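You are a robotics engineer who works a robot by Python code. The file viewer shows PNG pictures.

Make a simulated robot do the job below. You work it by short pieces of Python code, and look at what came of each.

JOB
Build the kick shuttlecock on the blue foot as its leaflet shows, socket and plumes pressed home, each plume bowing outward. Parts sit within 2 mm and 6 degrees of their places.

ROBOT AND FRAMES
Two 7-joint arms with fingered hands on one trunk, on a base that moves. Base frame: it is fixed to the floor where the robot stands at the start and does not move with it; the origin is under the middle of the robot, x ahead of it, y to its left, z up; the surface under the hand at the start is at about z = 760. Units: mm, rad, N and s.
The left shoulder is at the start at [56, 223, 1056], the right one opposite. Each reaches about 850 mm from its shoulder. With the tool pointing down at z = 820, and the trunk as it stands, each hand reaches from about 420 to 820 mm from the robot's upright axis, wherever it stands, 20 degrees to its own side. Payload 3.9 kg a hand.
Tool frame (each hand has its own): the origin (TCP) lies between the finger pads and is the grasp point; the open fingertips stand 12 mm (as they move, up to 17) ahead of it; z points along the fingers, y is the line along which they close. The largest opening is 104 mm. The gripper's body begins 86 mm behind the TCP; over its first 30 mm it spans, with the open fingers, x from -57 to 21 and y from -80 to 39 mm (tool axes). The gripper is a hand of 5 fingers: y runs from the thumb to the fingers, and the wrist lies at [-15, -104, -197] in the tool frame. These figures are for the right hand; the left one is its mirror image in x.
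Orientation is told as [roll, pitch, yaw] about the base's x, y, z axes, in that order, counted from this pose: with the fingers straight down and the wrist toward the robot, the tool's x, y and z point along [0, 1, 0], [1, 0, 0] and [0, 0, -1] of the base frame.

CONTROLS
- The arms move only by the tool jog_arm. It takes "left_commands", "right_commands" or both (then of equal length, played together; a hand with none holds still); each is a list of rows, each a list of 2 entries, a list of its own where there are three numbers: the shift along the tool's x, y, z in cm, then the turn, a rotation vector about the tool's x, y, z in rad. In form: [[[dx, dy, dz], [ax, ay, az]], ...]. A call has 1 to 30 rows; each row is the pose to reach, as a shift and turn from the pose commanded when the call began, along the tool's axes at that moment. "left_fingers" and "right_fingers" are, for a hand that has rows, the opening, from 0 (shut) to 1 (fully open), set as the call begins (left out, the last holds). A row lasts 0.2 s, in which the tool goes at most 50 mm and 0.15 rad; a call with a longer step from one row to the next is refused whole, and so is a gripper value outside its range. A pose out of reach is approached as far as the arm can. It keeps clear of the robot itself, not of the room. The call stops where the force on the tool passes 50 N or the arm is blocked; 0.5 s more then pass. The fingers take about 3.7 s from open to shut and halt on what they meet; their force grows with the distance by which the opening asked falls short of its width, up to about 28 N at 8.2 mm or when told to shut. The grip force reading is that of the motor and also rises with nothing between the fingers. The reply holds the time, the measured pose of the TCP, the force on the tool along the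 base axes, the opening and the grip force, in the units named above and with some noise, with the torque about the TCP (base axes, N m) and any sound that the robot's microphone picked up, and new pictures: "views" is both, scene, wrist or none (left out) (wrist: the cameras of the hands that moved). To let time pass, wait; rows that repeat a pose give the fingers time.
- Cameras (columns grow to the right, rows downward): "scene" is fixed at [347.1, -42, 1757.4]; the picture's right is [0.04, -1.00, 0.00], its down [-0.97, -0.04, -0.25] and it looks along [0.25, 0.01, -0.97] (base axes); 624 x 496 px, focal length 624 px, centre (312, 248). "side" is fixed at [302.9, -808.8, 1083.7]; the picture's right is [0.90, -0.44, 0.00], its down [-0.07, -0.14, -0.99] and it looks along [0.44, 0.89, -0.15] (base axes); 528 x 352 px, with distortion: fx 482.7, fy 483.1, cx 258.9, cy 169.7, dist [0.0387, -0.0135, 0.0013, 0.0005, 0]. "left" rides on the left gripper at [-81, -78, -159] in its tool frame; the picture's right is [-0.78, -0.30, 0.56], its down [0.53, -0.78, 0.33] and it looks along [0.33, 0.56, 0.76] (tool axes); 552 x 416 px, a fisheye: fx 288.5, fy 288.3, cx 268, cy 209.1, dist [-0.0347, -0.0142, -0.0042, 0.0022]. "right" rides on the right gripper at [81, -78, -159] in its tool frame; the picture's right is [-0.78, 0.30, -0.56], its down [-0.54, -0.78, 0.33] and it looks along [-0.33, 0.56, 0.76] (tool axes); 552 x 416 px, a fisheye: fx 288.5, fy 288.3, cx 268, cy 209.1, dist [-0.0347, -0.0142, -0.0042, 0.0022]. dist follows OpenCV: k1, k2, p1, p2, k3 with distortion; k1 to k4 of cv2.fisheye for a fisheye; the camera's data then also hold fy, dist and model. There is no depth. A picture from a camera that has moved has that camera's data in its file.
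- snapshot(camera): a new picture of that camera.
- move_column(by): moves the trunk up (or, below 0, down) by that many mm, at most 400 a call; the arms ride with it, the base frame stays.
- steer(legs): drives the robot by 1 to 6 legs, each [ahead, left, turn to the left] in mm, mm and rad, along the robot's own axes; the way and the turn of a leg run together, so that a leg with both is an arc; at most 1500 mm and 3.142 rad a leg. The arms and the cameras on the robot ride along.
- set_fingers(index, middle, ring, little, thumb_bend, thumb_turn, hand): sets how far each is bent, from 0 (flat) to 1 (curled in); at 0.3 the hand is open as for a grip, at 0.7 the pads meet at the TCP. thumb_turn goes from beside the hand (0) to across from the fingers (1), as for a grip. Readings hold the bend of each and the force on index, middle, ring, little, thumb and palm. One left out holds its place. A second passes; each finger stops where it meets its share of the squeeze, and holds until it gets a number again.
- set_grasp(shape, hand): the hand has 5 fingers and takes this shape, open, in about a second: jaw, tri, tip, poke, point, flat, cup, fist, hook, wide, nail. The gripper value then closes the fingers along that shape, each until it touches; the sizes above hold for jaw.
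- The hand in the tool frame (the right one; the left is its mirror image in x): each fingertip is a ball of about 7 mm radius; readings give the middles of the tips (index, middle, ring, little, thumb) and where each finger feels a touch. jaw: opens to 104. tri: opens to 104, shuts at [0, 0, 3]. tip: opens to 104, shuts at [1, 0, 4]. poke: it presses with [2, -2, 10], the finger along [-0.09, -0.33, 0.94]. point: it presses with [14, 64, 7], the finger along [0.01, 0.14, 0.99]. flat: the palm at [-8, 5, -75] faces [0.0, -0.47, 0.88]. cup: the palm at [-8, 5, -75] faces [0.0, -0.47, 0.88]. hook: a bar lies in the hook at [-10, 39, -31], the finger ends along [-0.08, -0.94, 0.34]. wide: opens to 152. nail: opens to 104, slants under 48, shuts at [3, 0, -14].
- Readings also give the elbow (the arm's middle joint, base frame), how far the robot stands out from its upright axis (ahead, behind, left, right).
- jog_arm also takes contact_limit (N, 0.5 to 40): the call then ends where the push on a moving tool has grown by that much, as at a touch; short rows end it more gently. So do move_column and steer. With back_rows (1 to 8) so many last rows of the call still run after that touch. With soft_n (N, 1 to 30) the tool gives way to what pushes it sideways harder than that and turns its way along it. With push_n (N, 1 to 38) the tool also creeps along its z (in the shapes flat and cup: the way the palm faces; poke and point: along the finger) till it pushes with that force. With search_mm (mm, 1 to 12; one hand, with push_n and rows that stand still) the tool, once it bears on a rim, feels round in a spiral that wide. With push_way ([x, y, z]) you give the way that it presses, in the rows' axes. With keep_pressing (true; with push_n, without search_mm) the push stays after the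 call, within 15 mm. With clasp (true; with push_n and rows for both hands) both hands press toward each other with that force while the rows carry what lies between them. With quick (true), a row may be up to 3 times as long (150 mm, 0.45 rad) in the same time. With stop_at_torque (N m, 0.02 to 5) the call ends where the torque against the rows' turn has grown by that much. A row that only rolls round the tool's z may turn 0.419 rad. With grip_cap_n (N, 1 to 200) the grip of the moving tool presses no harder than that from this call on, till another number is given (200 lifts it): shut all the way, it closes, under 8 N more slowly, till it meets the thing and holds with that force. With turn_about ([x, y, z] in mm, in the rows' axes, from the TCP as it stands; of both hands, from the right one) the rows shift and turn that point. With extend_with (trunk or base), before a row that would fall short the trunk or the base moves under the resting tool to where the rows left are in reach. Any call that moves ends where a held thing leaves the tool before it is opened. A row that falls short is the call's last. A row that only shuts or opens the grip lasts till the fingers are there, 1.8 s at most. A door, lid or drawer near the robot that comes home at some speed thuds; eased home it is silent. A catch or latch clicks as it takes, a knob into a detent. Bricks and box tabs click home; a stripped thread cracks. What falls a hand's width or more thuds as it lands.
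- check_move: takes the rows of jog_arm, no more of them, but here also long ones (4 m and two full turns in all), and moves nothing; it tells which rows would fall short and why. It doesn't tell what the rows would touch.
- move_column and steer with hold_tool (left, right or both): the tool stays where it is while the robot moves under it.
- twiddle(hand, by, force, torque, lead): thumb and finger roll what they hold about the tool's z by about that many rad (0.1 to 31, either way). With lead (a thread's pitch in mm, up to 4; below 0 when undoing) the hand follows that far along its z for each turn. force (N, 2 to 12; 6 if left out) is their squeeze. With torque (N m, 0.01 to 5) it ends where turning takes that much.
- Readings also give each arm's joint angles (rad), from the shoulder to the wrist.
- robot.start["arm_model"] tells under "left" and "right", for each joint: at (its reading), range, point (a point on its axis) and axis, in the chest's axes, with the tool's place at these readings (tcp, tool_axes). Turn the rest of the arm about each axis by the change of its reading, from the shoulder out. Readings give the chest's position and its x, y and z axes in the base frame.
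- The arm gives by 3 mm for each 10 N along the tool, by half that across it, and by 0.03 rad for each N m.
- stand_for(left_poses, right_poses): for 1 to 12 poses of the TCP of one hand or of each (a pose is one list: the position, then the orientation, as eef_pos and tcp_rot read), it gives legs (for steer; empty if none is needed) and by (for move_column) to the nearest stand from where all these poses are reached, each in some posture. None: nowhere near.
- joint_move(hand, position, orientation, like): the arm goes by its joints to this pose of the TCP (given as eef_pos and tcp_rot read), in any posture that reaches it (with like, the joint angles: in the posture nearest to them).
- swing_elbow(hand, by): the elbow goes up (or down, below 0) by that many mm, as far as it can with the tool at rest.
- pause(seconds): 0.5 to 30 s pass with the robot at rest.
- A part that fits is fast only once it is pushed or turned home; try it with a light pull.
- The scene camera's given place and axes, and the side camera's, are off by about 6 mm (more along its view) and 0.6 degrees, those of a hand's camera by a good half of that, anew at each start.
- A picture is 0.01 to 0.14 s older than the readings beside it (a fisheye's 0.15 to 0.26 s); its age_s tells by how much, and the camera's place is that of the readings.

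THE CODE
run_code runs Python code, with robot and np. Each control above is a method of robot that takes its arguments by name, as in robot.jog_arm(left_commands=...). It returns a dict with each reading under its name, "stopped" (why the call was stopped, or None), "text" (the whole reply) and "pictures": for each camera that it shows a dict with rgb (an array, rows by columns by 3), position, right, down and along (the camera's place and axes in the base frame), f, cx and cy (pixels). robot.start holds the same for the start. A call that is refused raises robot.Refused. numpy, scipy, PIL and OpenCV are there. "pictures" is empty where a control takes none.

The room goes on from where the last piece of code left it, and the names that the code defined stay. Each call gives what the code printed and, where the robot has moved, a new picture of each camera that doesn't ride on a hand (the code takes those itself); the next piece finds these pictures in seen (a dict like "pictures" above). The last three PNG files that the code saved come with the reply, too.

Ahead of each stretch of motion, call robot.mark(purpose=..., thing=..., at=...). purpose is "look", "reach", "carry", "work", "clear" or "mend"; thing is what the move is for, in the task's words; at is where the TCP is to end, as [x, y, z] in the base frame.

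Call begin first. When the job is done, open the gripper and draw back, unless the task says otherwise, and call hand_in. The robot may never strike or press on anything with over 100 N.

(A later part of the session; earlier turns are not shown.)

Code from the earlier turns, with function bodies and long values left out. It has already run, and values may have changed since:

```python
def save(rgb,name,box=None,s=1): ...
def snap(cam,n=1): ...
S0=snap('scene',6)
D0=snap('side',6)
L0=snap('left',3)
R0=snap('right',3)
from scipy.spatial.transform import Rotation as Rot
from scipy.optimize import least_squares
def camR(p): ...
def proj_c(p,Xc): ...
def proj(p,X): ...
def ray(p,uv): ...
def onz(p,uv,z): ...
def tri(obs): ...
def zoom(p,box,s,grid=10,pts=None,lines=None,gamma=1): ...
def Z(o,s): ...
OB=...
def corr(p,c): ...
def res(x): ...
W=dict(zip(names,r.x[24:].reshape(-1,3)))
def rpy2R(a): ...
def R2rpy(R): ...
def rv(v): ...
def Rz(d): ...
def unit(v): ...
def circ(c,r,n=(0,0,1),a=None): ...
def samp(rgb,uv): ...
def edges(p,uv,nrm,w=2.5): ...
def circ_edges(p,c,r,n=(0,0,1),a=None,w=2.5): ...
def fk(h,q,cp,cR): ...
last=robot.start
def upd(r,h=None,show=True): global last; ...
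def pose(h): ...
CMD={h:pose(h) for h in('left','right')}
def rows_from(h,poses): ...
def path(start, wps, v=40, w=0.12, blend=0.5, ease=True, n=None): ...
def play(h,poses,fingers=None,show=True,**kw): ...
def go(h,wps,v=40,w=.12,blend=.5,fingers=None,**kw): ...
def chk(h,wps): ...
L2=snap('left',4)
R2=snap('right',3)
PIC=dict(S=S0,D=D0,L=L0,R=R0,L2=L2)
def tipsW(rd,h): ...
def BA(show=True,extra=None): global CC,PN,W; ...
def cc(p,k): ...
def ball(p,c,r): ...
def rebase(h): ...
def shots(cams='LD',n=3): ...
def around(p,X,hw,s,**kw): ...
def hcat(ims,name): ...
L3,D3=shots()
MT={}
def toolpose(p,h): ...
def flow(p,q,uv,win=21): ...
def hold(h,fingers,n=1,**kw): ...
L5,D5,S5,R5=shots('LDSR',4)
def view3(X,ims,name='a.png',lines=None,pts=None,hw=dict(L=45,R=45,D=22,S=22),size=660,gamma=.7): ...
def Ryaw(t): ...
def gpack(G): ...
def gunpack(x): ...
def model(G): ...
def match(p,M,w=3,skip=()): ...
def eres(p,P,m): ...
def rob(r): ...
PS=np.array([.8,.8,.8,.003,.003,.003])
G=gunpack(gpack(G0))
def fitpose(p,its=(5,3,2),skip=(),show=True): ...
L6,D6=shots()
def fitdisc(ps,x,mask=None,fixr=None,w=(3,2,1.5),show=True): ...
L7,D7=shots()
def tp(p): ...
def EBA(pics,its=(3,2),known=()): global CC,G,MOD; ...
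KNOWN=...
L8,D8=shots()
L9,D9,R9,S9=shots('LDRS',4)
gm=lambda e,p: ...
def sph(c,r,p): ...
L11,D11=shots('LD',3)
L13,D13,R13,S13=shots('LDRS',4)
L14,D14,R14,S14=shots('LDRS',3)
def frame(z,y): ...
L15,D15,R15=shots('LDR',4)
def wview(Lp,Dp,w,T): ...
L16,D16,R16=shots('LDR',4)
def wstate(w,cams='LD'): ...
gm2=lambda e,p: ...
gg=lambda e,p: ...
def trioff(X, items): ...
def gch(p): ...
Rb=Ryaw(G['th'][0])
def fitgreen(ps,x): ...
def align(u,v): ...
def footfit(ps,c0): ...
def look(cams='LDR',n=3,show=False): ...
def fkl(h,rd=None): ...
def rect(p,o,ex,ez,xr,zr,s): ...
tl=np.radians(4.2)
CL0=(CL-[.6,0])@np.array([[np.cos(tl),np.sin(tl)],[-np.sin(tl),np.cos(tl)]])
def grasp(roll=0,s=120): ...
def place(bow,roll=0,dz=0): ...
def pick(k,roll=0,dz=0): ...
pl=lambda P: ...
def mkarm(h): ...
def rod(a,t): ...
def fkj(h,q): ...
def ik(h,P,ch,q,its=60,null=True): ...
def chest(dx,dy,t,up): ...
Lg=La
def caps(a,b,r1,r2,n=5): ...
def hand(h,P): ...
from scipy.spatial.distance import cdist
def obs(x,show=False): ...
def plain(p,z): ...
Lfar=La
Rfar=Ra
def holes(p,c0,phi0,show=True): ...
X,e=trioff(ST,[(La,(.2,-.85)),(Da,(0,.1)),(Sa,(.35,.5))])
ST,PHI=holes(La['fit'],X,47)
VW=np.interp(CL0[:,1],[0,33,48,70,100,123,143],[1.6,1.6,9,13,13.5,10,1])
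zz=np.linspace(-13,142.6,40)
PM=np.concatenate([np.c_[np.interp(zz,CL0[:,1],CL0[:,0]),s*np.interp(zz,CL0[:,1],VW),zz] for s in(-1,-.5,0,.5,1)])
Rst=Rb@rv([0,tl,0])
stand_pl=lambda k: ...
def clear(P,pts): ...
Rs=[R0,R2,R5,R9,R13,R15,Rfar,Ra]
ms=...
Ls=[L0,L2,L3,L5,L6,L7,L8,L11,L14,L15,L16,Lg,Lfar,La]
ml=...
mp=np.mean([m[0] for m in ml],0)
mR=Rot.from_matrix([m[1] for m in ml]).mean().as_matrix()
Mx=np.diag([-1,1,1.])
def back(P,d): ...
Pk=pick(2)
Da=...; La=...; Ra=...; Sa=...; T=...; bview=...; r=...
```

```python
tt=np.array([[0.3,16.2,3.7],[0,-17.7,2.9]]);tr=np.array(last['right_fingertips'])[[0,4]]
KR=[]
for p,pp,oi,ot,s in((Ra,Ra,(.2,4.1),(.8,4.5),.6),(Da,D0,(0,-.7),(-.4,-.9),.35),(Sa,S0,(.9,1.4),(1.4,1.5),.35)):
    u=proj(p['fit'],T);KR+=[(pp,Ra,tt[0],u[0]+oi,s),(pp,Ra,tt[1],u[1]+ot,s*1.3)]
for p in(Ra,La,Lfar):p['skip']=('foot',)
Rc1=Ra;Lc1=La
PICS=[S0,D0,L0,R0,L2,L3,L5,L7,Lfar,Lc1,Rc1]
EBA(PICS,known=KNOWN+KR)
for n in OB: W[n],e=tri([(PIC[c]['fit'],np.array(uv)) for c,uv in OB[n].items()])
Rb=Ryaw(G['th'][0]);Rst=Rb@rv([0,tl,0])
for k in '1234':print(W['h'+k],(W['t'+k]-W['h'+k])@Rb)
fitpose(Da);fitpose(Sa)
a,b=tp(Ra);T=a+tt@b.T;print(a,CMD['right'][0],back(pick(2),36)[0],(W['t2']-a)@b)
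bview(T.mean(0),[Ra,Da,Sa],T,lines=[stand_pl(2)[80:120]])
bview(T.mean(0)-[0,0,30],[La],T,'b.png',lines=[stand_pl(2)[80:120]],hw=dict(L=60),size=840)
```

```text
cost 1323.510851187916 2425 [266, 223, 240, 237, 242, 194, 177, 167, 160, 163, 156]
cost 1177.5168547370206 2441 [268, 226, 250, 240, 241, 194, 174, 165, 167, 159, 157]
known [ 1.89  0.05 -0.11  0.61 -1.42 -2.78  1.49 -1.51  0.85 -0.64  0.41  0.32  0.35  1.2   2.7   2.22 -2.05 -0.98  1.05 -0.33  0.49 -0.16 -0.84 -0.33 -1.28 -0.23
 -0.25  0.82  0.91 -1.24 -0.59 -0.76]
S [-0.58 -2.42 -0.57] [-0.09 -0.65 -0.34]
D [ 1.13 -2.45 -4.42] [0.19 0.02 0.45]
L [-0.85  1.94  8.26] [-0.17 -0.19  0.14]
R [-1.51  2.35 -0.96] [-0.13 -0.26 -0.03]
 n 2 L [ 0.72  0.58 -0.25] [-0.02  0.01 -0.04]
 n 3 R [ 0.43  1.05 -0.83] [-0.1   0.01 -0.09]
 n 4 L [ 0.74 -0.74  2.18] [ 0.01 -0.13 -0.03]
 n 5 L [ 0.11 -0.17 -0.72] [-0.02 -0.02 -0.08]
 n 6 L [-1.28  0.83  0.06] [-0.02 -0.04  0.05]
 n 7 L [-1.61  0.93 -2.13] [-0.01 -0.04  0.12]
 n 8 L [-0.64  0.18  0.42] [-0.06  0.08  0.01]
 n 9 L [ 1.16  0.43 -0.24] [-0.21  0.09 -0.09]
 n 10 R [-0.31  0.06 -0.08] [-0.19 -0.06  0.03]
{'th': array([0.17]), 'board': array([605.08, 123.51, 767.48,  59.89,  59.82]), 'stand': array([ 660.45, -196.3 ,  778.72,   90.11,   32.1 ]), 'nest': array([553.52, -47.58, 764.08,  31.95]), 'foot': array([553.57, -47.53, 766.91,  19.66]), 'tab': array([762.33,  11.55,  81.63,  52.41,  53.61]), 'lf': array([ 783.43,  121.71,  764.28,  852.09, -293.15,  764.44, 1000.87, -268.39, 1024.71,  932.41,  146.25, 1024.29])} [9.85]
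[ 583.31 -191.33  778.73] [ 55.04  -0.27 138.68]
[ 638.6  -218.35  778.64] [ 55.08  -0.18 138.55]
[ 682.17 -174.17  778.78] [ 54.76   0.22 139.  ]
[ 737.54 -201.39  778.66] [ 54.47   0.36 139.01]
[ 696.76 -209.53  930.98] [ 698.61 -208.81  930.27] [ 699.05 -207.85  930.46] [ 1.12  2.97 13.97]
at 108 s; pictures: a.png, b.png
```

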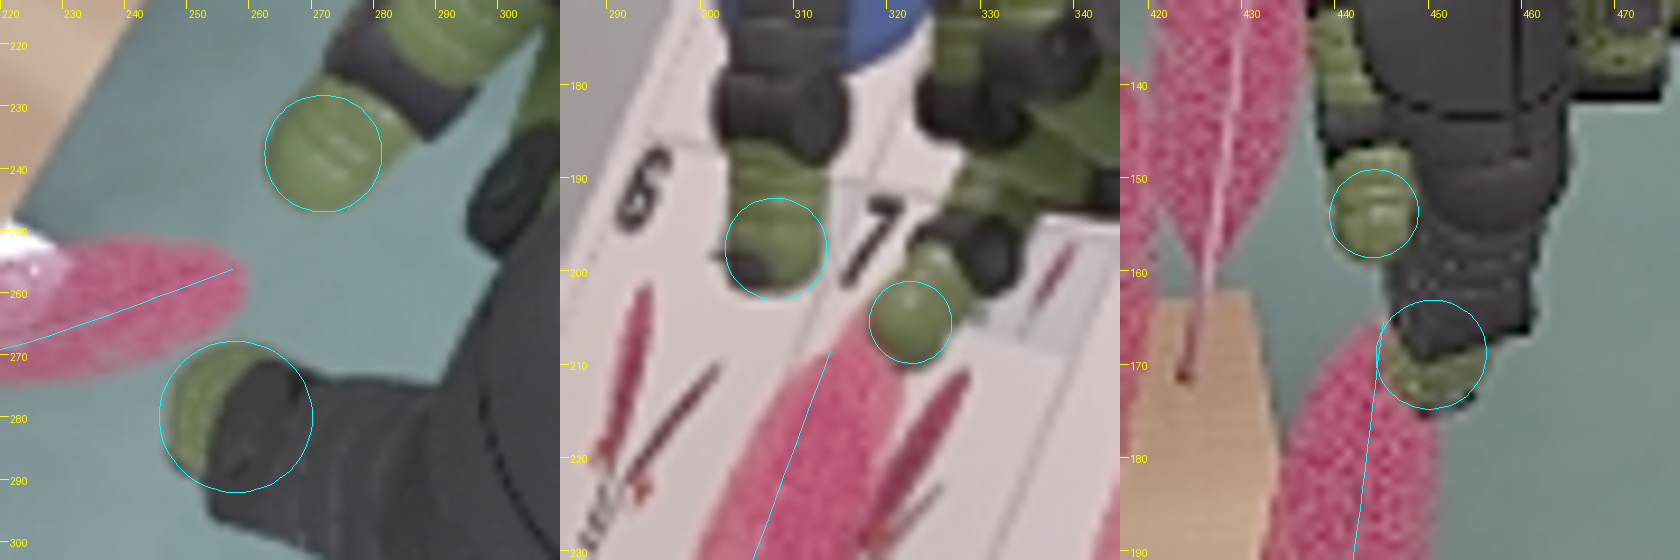

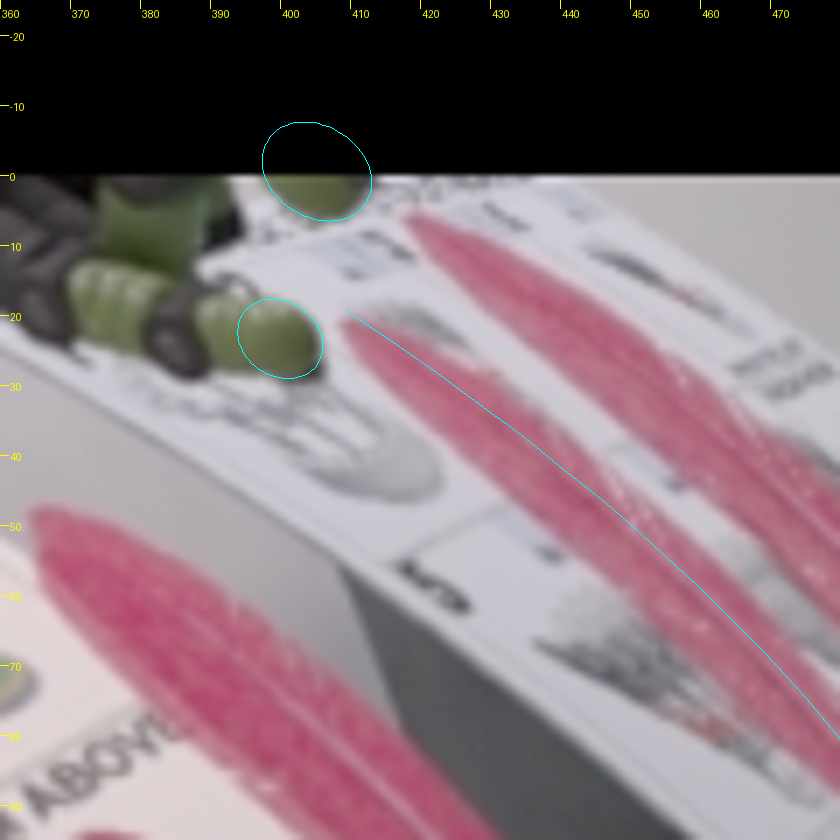

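```python
ST,PHI=holes(La['fit'],ST+[.15,.35,.2],PHI)
def grasp(roll=0,s=119):
    x=np.interp(s,CL0[:,1],CL0[:,0])+.7;t=np.array([np.sin(np.radians(23)),0,np.cos(np.radians(23))]);y=np.array([t[2],0,-t[0]])
    R=frame(-t,y)@rv([0,np.radians(roll),0]);return np.array([x,0,s])-R@[.5,0,3.3],R
def place(bow,roll=0,dz=0):
    Rp=Rz(bow);p,R=grasp(roll);return ST+[0,0,dz]+Rp@(p+[4.56,0,0]),Rp@R
Pk=pick(2);CMD['right']=(a,b)
robot.mark(purpose='reach',thing='first plume',at=Pk[0].tolist())
r=go('right',[back(Pk,26),Pk],v=[8,9],blend=.4,show=False)
La,Da,Ra,Sa=look('LDRS',3);a,b=tp(Ra);print((a-Pk[0])@Pk[1],Rot.from_matrix(b@Pk[1].T).as_rotvec()*1000)
T=a+tt@b.T
bview(T.mean(0),[Ra,Da,La],T,lines=[stand_pl(2)[80:120]])
```

```text
holes [553.67 -47.96] 42.646916134834925 [4.59 2.17] 80 0.5178148070193956
[ 0.78 -0.65 -1.66] [ 5.12 -0.84  5.48]
at 110 s; pictures: scene, side, a.png
```

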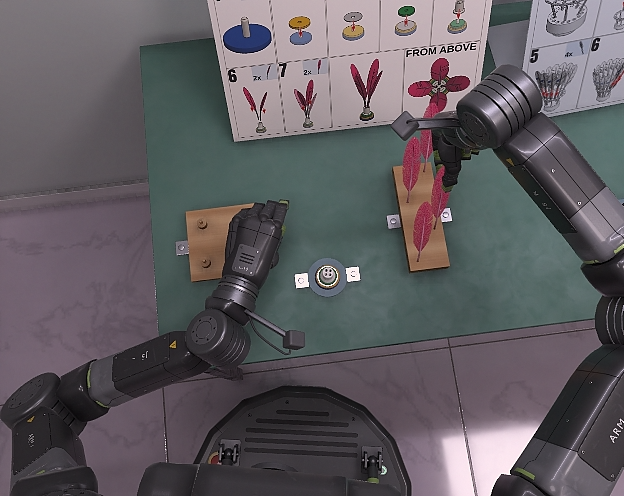

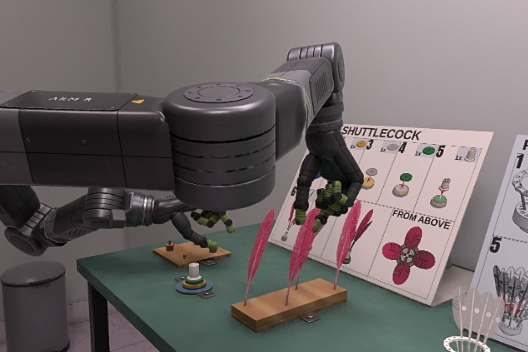

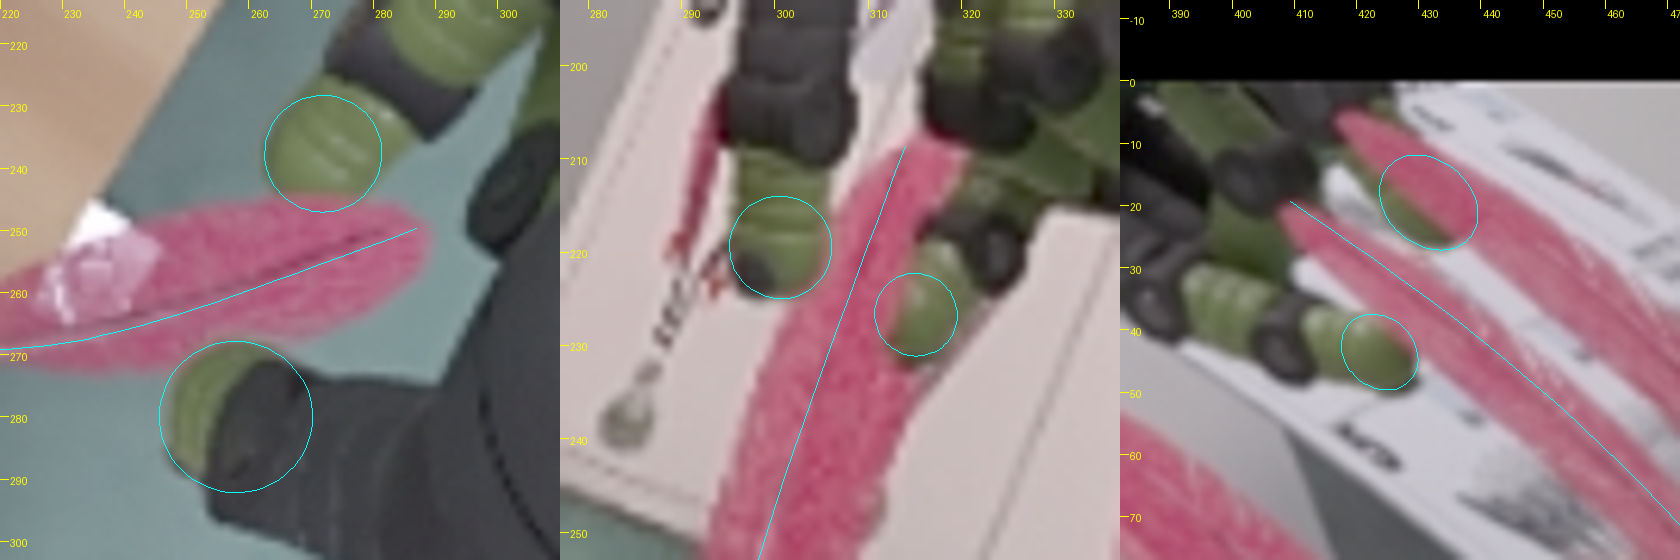

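```python
c,Rc=CMD['right'];c=c+Rc@[-.4,.9,1.]
r=play('right',[(c,Rc)]*3,fingers=0,grip_cap_n=7)
La,Da,Ra,Sa=look('LDRS',3);a,b=tp(Ra);print((a-Pk[0])@Pk[1])
T=a+np.array(last['right_fingertips'])[[0,4]]@b.T
bview(T.mean(0),[Ra,Da,La],T,lines=[stand_pl(2)[80:120]])
bview(W['h2']+[10,0,50],[Ra,Da,La],T,'b.png',lines=[stand_pl(2)[80:120]],hw=dict(L=60,R=60,D=55))
```

```text
t 110.8 stopped: None | [('left_mean force', [-0.16, 0.22, -0.21]), ('right_mean force', [0.05, -0.12, -0.29]), ('right_touch', [[0.8, -2.8, 4.4], None, None, None, [0.7, -2.9, 2.4]]), ("right joints allow a turn about the tool's z of", [1.745, -0.349])]
right pos [683.3, -210.8, 898.4] rot [0.007, 0.474, 0.179] F [-1.0, 0.0, -0.6] T [-0.01, -0.01, 0.01] w 0.0 gf 6.8 ff [4.6, 0.1, 0.0, 0.0, 4.6, 0.0]
   tips [[2.0, 3.9, 4.1], [-9.1, -3.4, -48.0], [-25.1, -7.0, -56.2], [-36.9, -7.3, -62.2], [-0.1, -9.3, 3.4]] bend [0.69, 0.93, 0.95, 0.97, 0.7, 1.0] q [1.669, 0.67, -1.265, 1.468, -1.744, 1.682, -2.555]
[0.3  0.46 0.12]
at 111 s; pictures: scene, side, a.png, b.png
```

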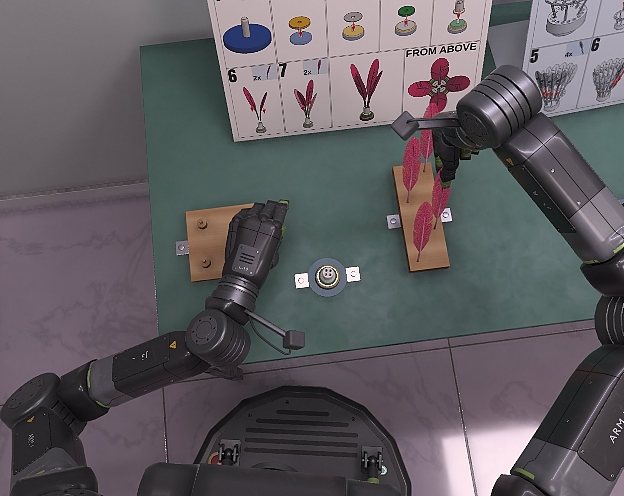

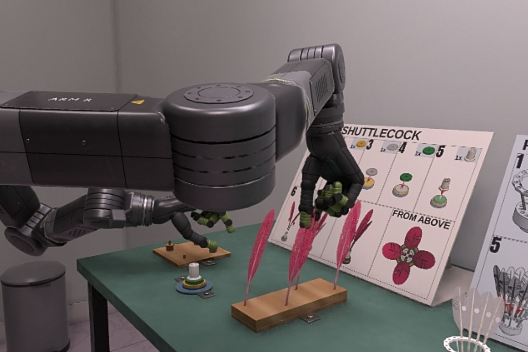

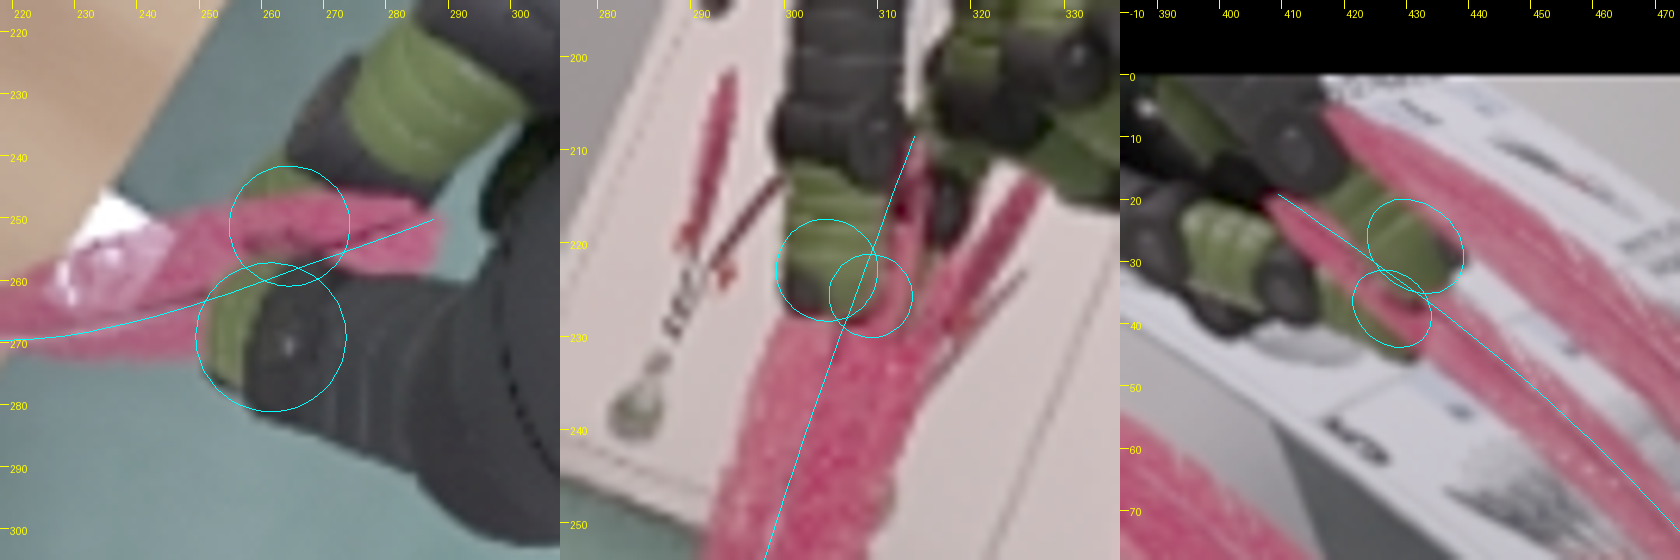

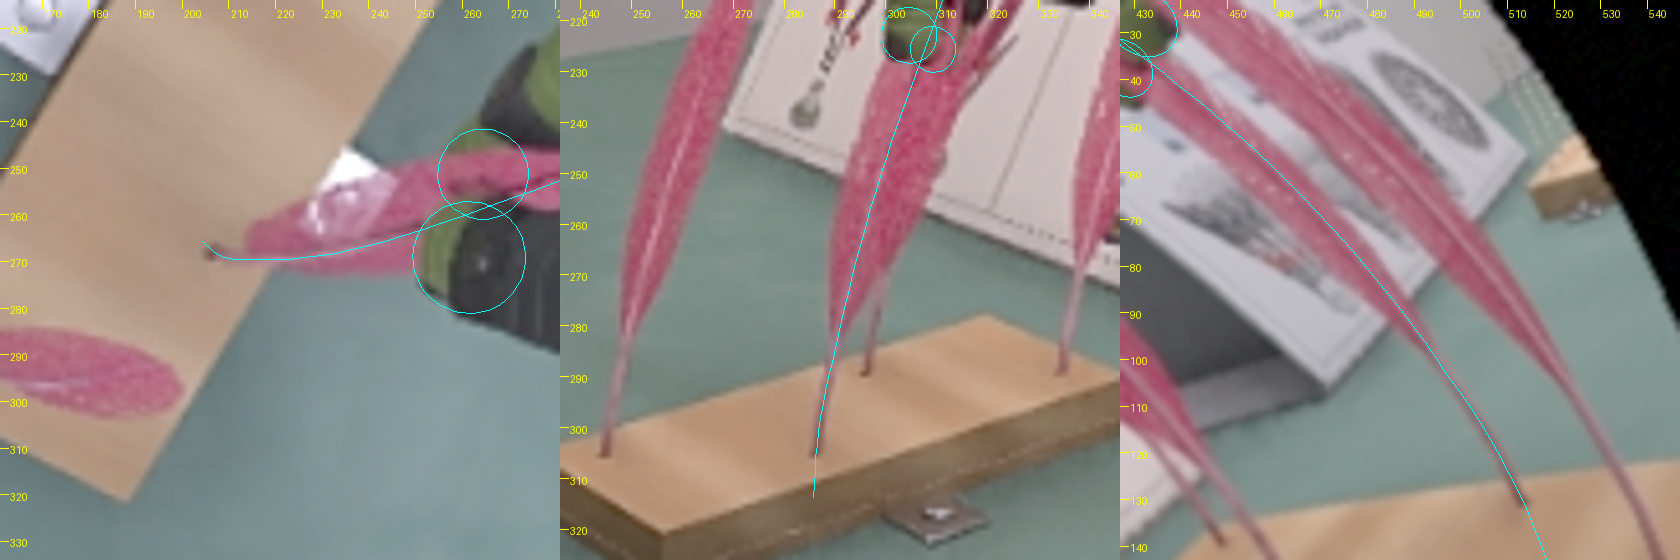

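```python
r=robot.check_move(right_commands=[[[0,0,0],[0,0,0]]]);tw=np.array([v for k,v in r.items() if k.startswith('right fingertips')][0]);print((tw-pose('right')[0])@pose('right')[1])
La,Da,Ra,Sa=look('LDRS',6)
X=T.mean(0)
hcat([around(La['fit'],X,26,16,gamma=.7),around(Lc1['fit'],X,26,16,gamma=.7)],'a.png')
hcat([around(Ra['fit'],X,30,14,gamma=.6),around(Sa['fit'],X,24,17,gamma=.6)],'b.png')
pts=proj(La['fit'],stand_pl(2)[[92,98,104,119]]);print(flow(Lc1,La,pts,11)-pts);pts=proj(La['fit'],stand_pl(1)[[92,98,104]]);print(flow(Lc1,La,pts,11)-pts)
```

```text
[[  2.6    3.52   4.28]
 [ -8.29  -3.48 -47.28]
 [-24.7   -6.16 -55.01]
 [-35.2   -6.98 -61.4 ]
 [  0.27  -7.73   3.29]]
[[-0.52 -1.11]
 [-1.11 -1.02]
 [ 0.49  0.69]
 [39.65  1.21]]
[[-0.89 -1.05]
 [-0.64 -0.49]
 [-0.41 -0.36]]
at 111 s; pictures: scene, side, a.png, b.png
```

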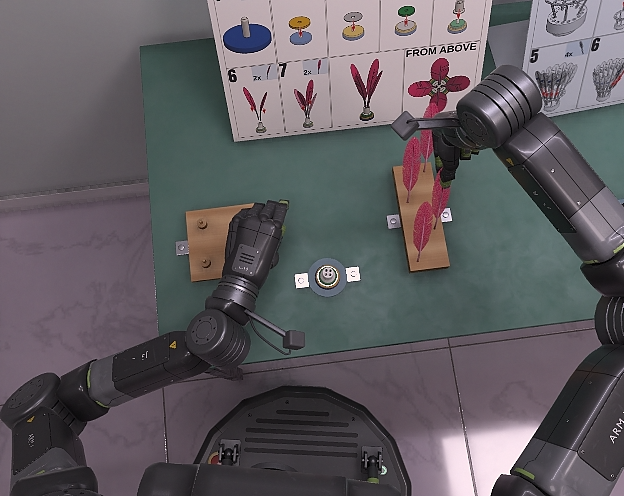

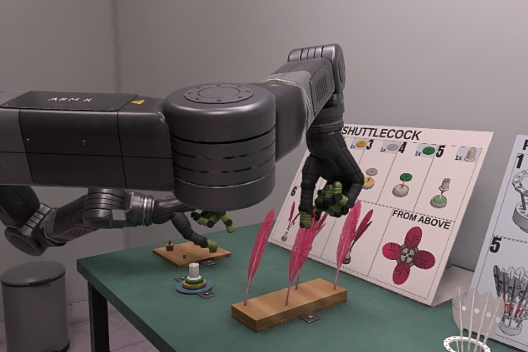

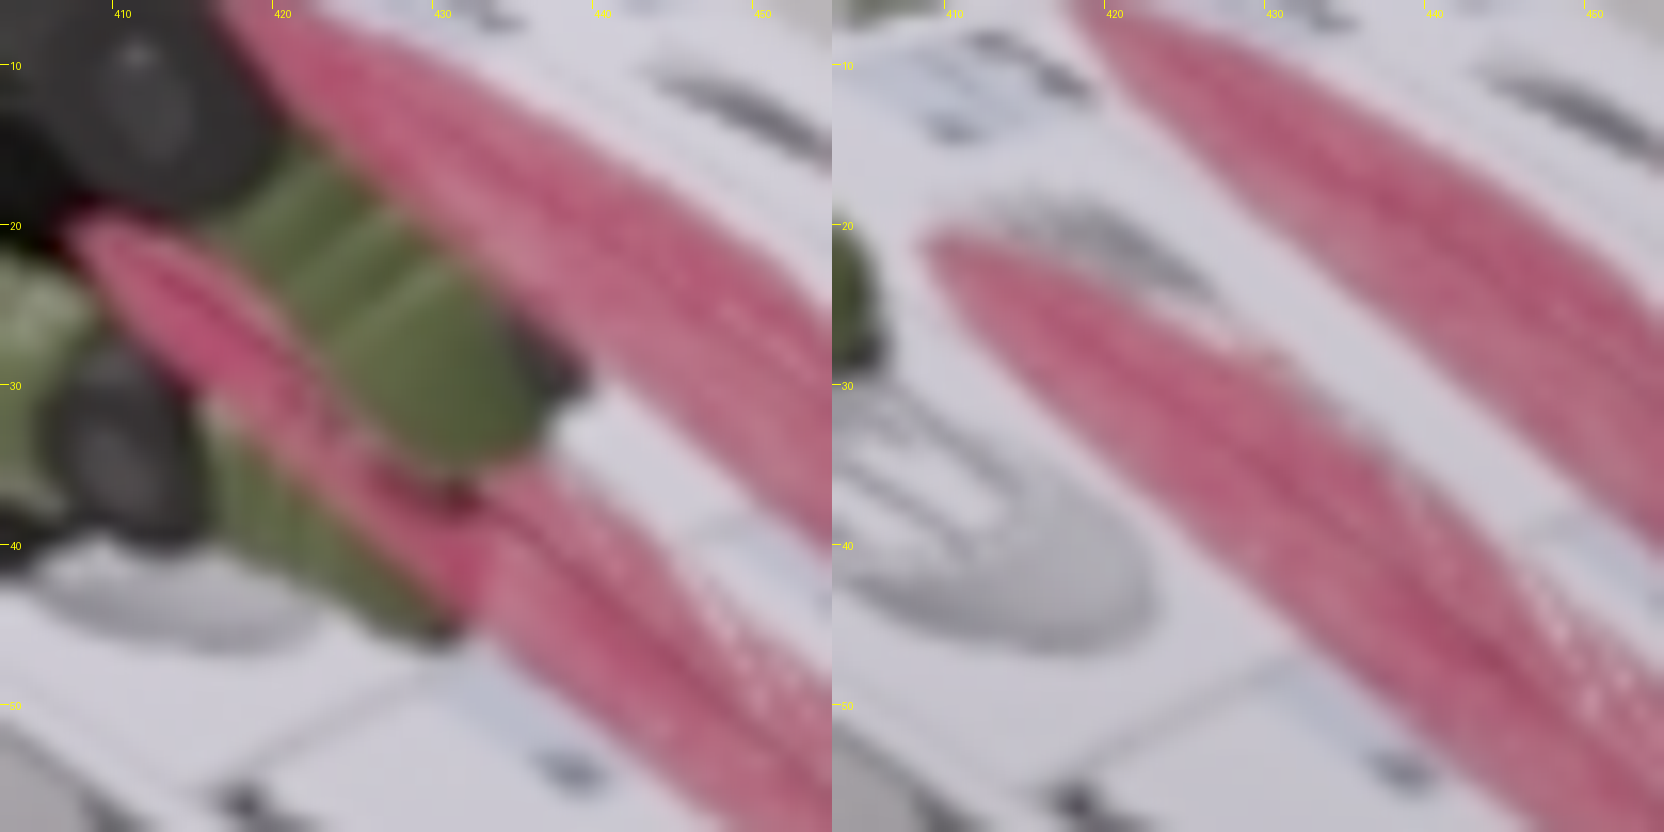

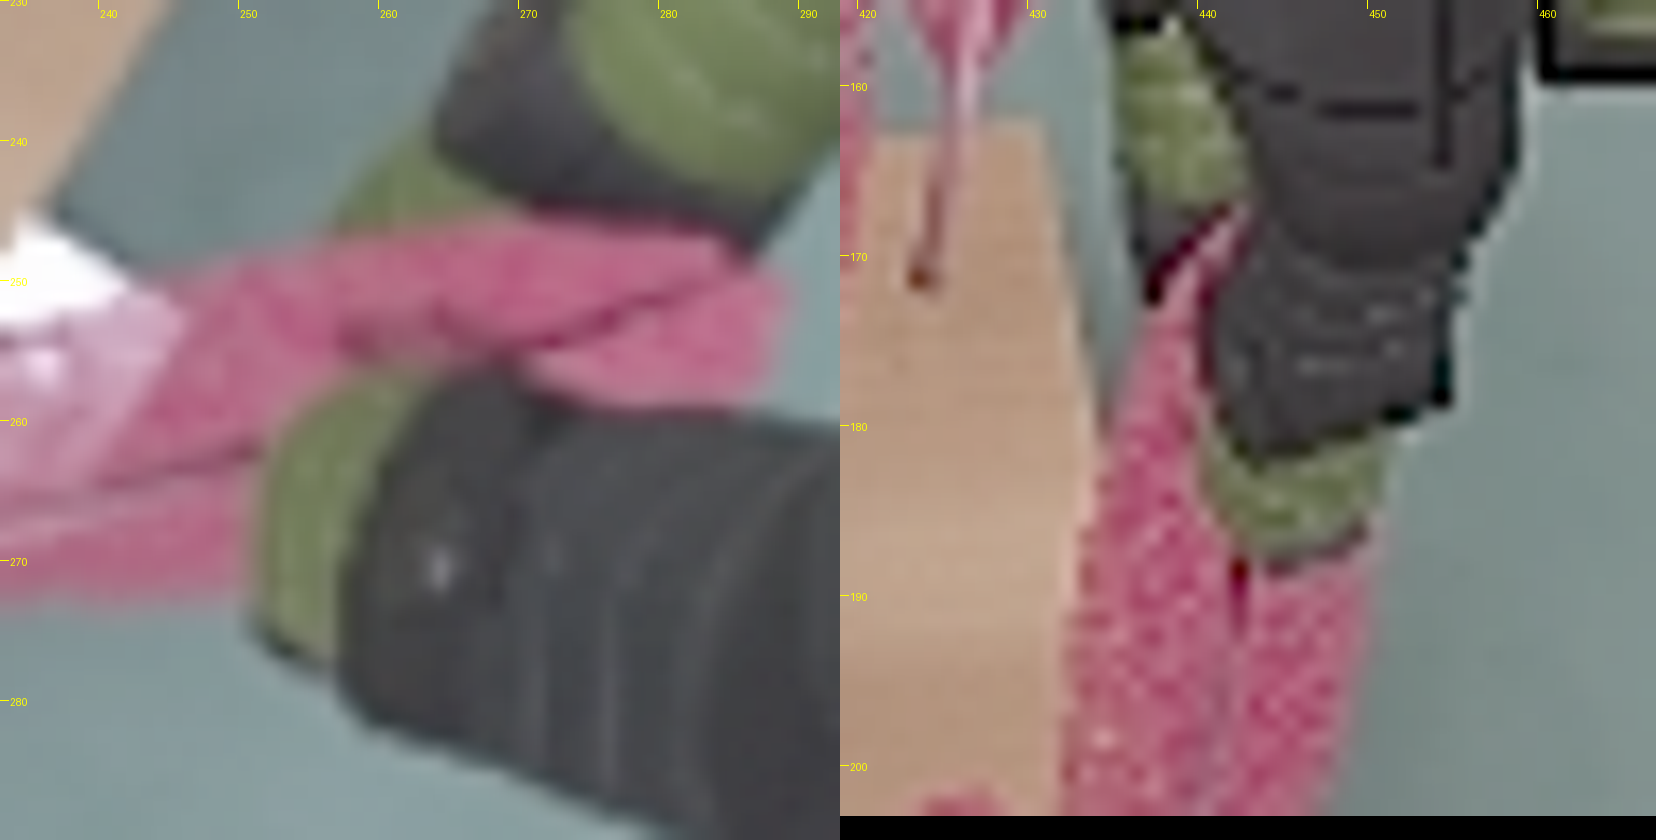

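```python
Lb,Db,Rb_=La,Da,Ra
c,Rc=CMD['right']
robot.mark(purpose='carry',thing='first plume',at=place(PHI-90)[0].tolist())
r=play('right',[(c+[0,0,z],Rc) for z in(1.5,4.5,6)])
La,Da,Ra=look('LDR',3)
hcat([around(Rb_['fit'],X,50,8,gamma=.6),around(Ra['fit'],X+[0,0,6],50,8,gamma=.6)],'a.png')
hcat([around(p['fit'],X-[25,5,55],70,6,gamma=.7,lines=[proj(p['fit'],stand_pl(2)[80:120])]) for p in(Lb,La)],'b.png')
```

```text
t 112.0 stopped: None | [('right_touch', [[1.1, -3.4, 2.9], None, None, None, [1.1, -4.2, 2.4]]), ("right joints allow a turn about the tool's z of", [1.745, -0.349])]
right pos [683.9, -211.6, 903.6] rot [0.007, 0.471, 0.179] F [0.7, 0.4, -0.8] T [0.03, -0.03, 0.0] w 0.0 gf 7.7 ff [7.5, 0.0, 0.0, 0.0, 7.5, 0.0]
   tips [[2.2, 2.2, 2.5], [-8.5, -2.8, -57.9], [-24.7, -5.1, -63.5], [-37.2, -7.5, -70.0], [-0.1, -9.3, 3.4]] bend [0.7, 1.0, 1.0, 1.0, 0.69, 1.0] q [1.677, 0.668, -1.262, 1.464, -1.738, 1.693, -2.555]
at 112 s; pictures: scene, side, a.png, b.png
```

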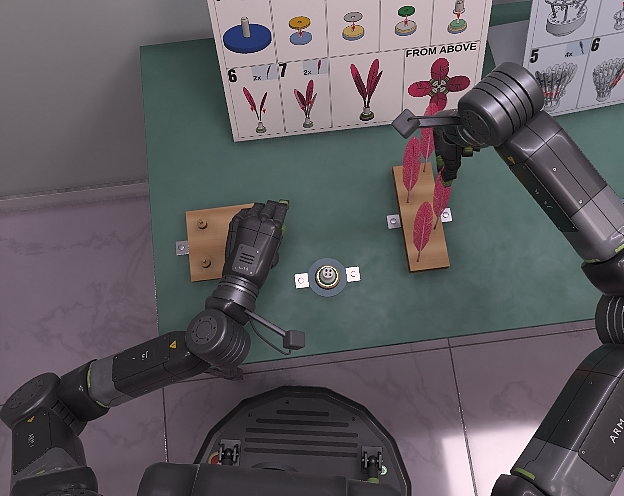

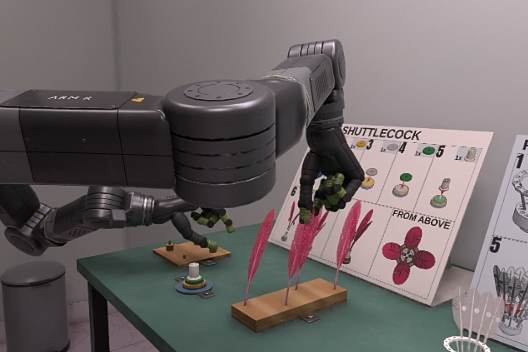

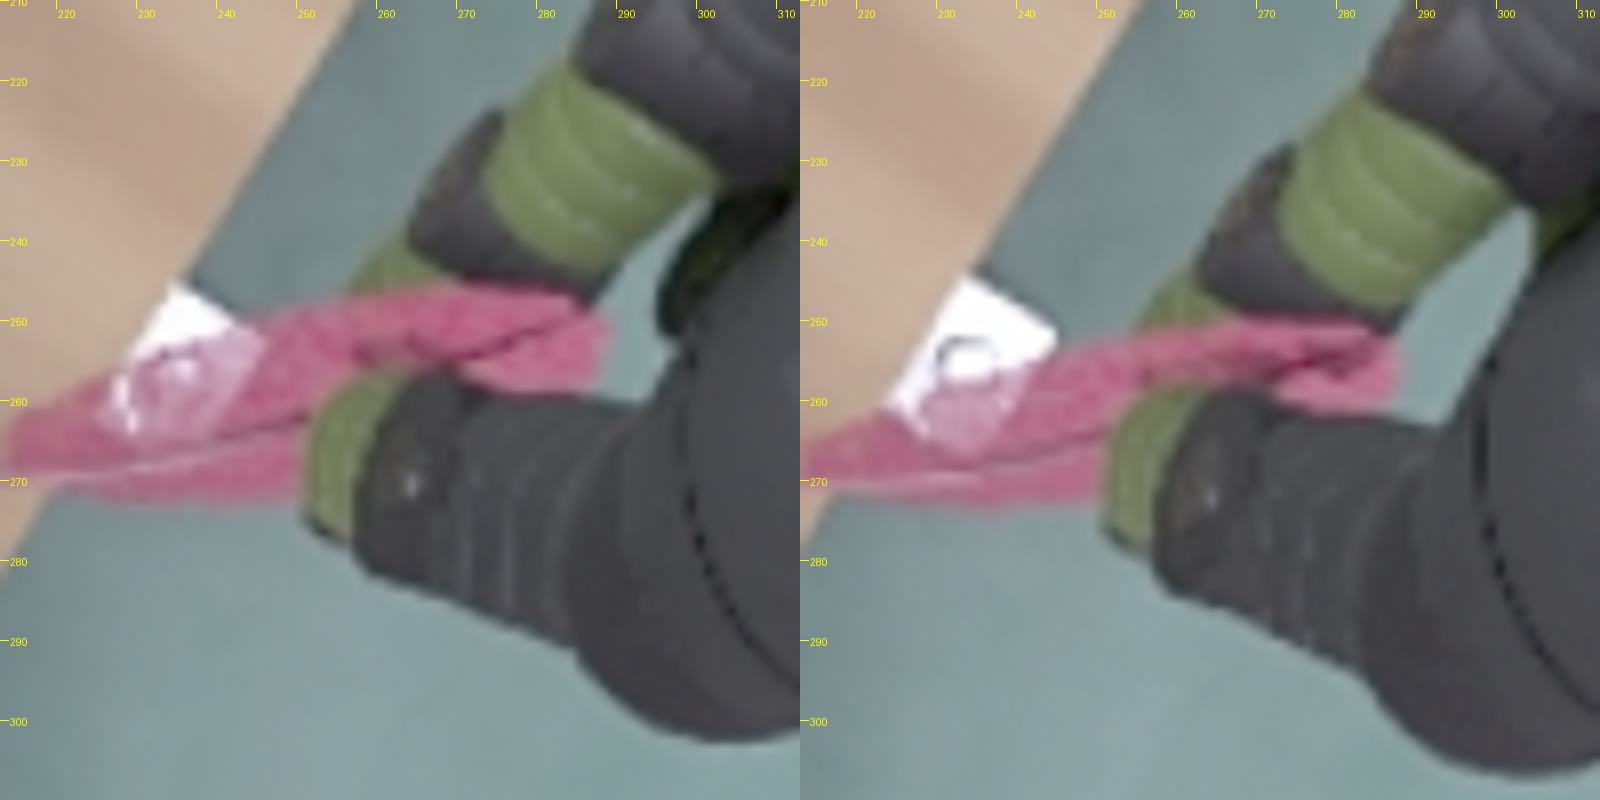

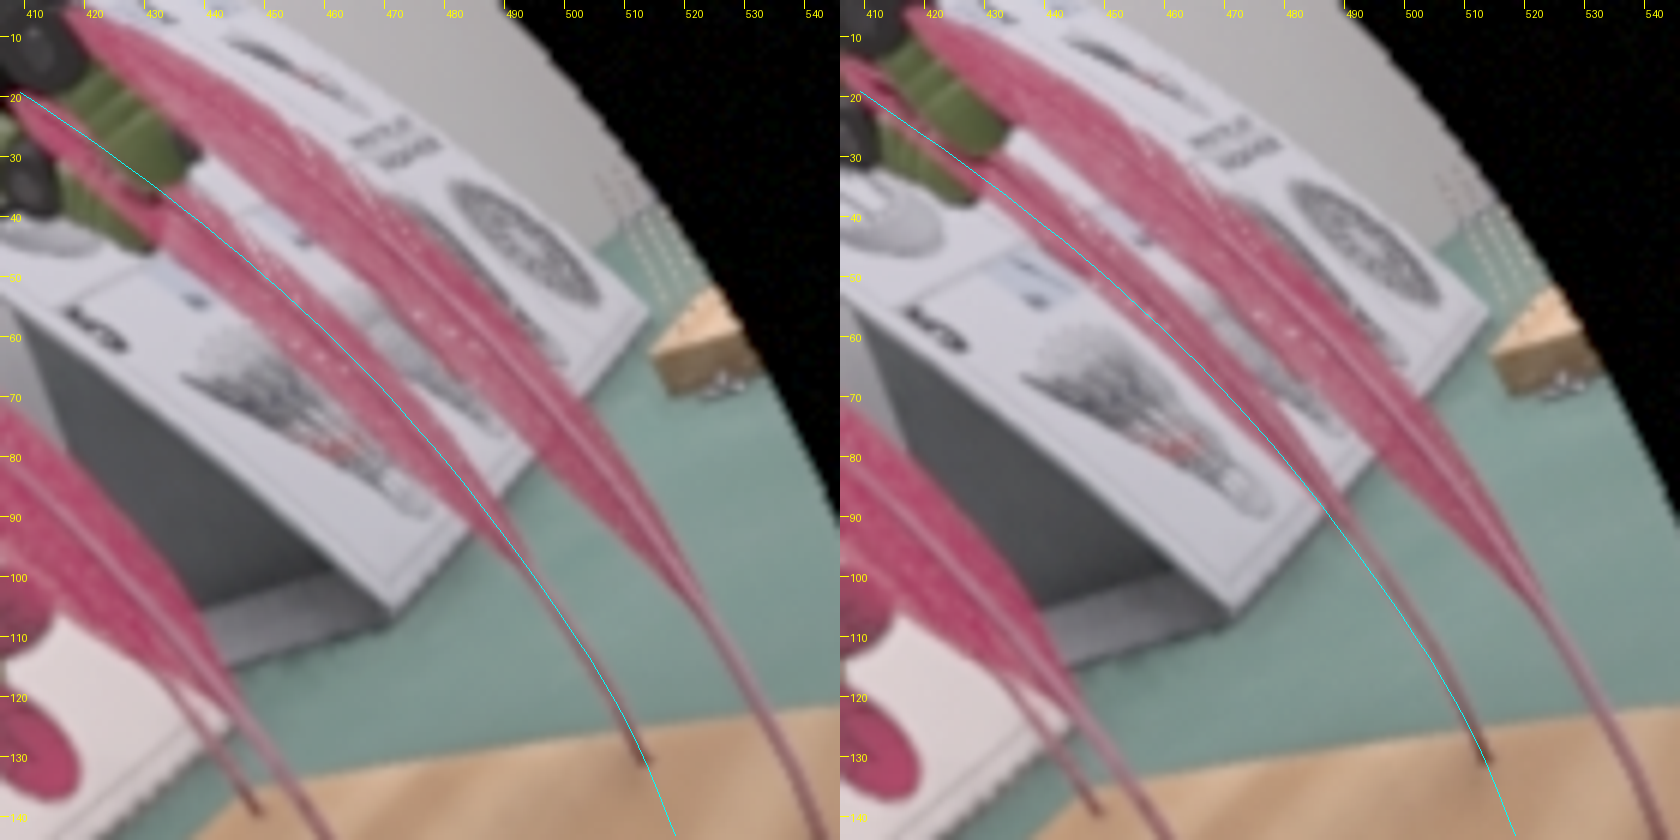

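```python
c,Rc=CMD['right']
r=play('right',[(c+[0,0,z],Rc) for z in(3,8,14,22,30,36,38)])
La,Da,Ra,Sa=look('LDRS',5);a,b=tp(Ra);print(a)
Xq=W['h2']+[10,0,80]
hcat([around(p['fit'],Xq,hw,420/hw,gamma=.7,lines=[proj(p['fit'],stand_pl(2)[80:120]+[0,0,44])]) for p,hw in((La,75),(Da,65))],'a.png')
hcat([around(p['fit'],Xq+[15,0,30],hw,420/hw,gamma=.7,lines=[proj(p['fit'],stand_pl(2)[80:120]+[0,0,44])]) for p,hw in((Ra,60),(Sa,45))],'b.png')
```

```text
t 113.7 stopped: None | [('right_touch', [[2.5, -3.2, 2.4], None, None, None, [1.1, -4.2, 3.3]]), ("right joints allow a turn about the tool's z of", [1.745, -0.349])]
right pos [682.8, -209.7, 940.4] rot [0.007, 0.471, 0.179] F [0.0, -0.1, -0.3] T [0.04, -0.01, 0.01] w 0.0 gf 6.9 ff [7.4, 0.0, 0.1, 0.0, 7.4, 0.0]
   tips [[2.2, 2.2, 2.5], [-8.7, -3.2, -58.7], [-24.6, -4.4, -64.2], [-37.0, -5.2, -70.6], [-0.1, -9.3, 3.4]] bend [0.7, 1.0, 1.0, 1.0, 0.69, 1.0] q [1.744, 0.648, -1.239, 1.431, -1.705, 1.759, -2.564]
[ 683.38 -210.13  939.57]
at 114 s; pictures: scene, side, a.png, b.png
```

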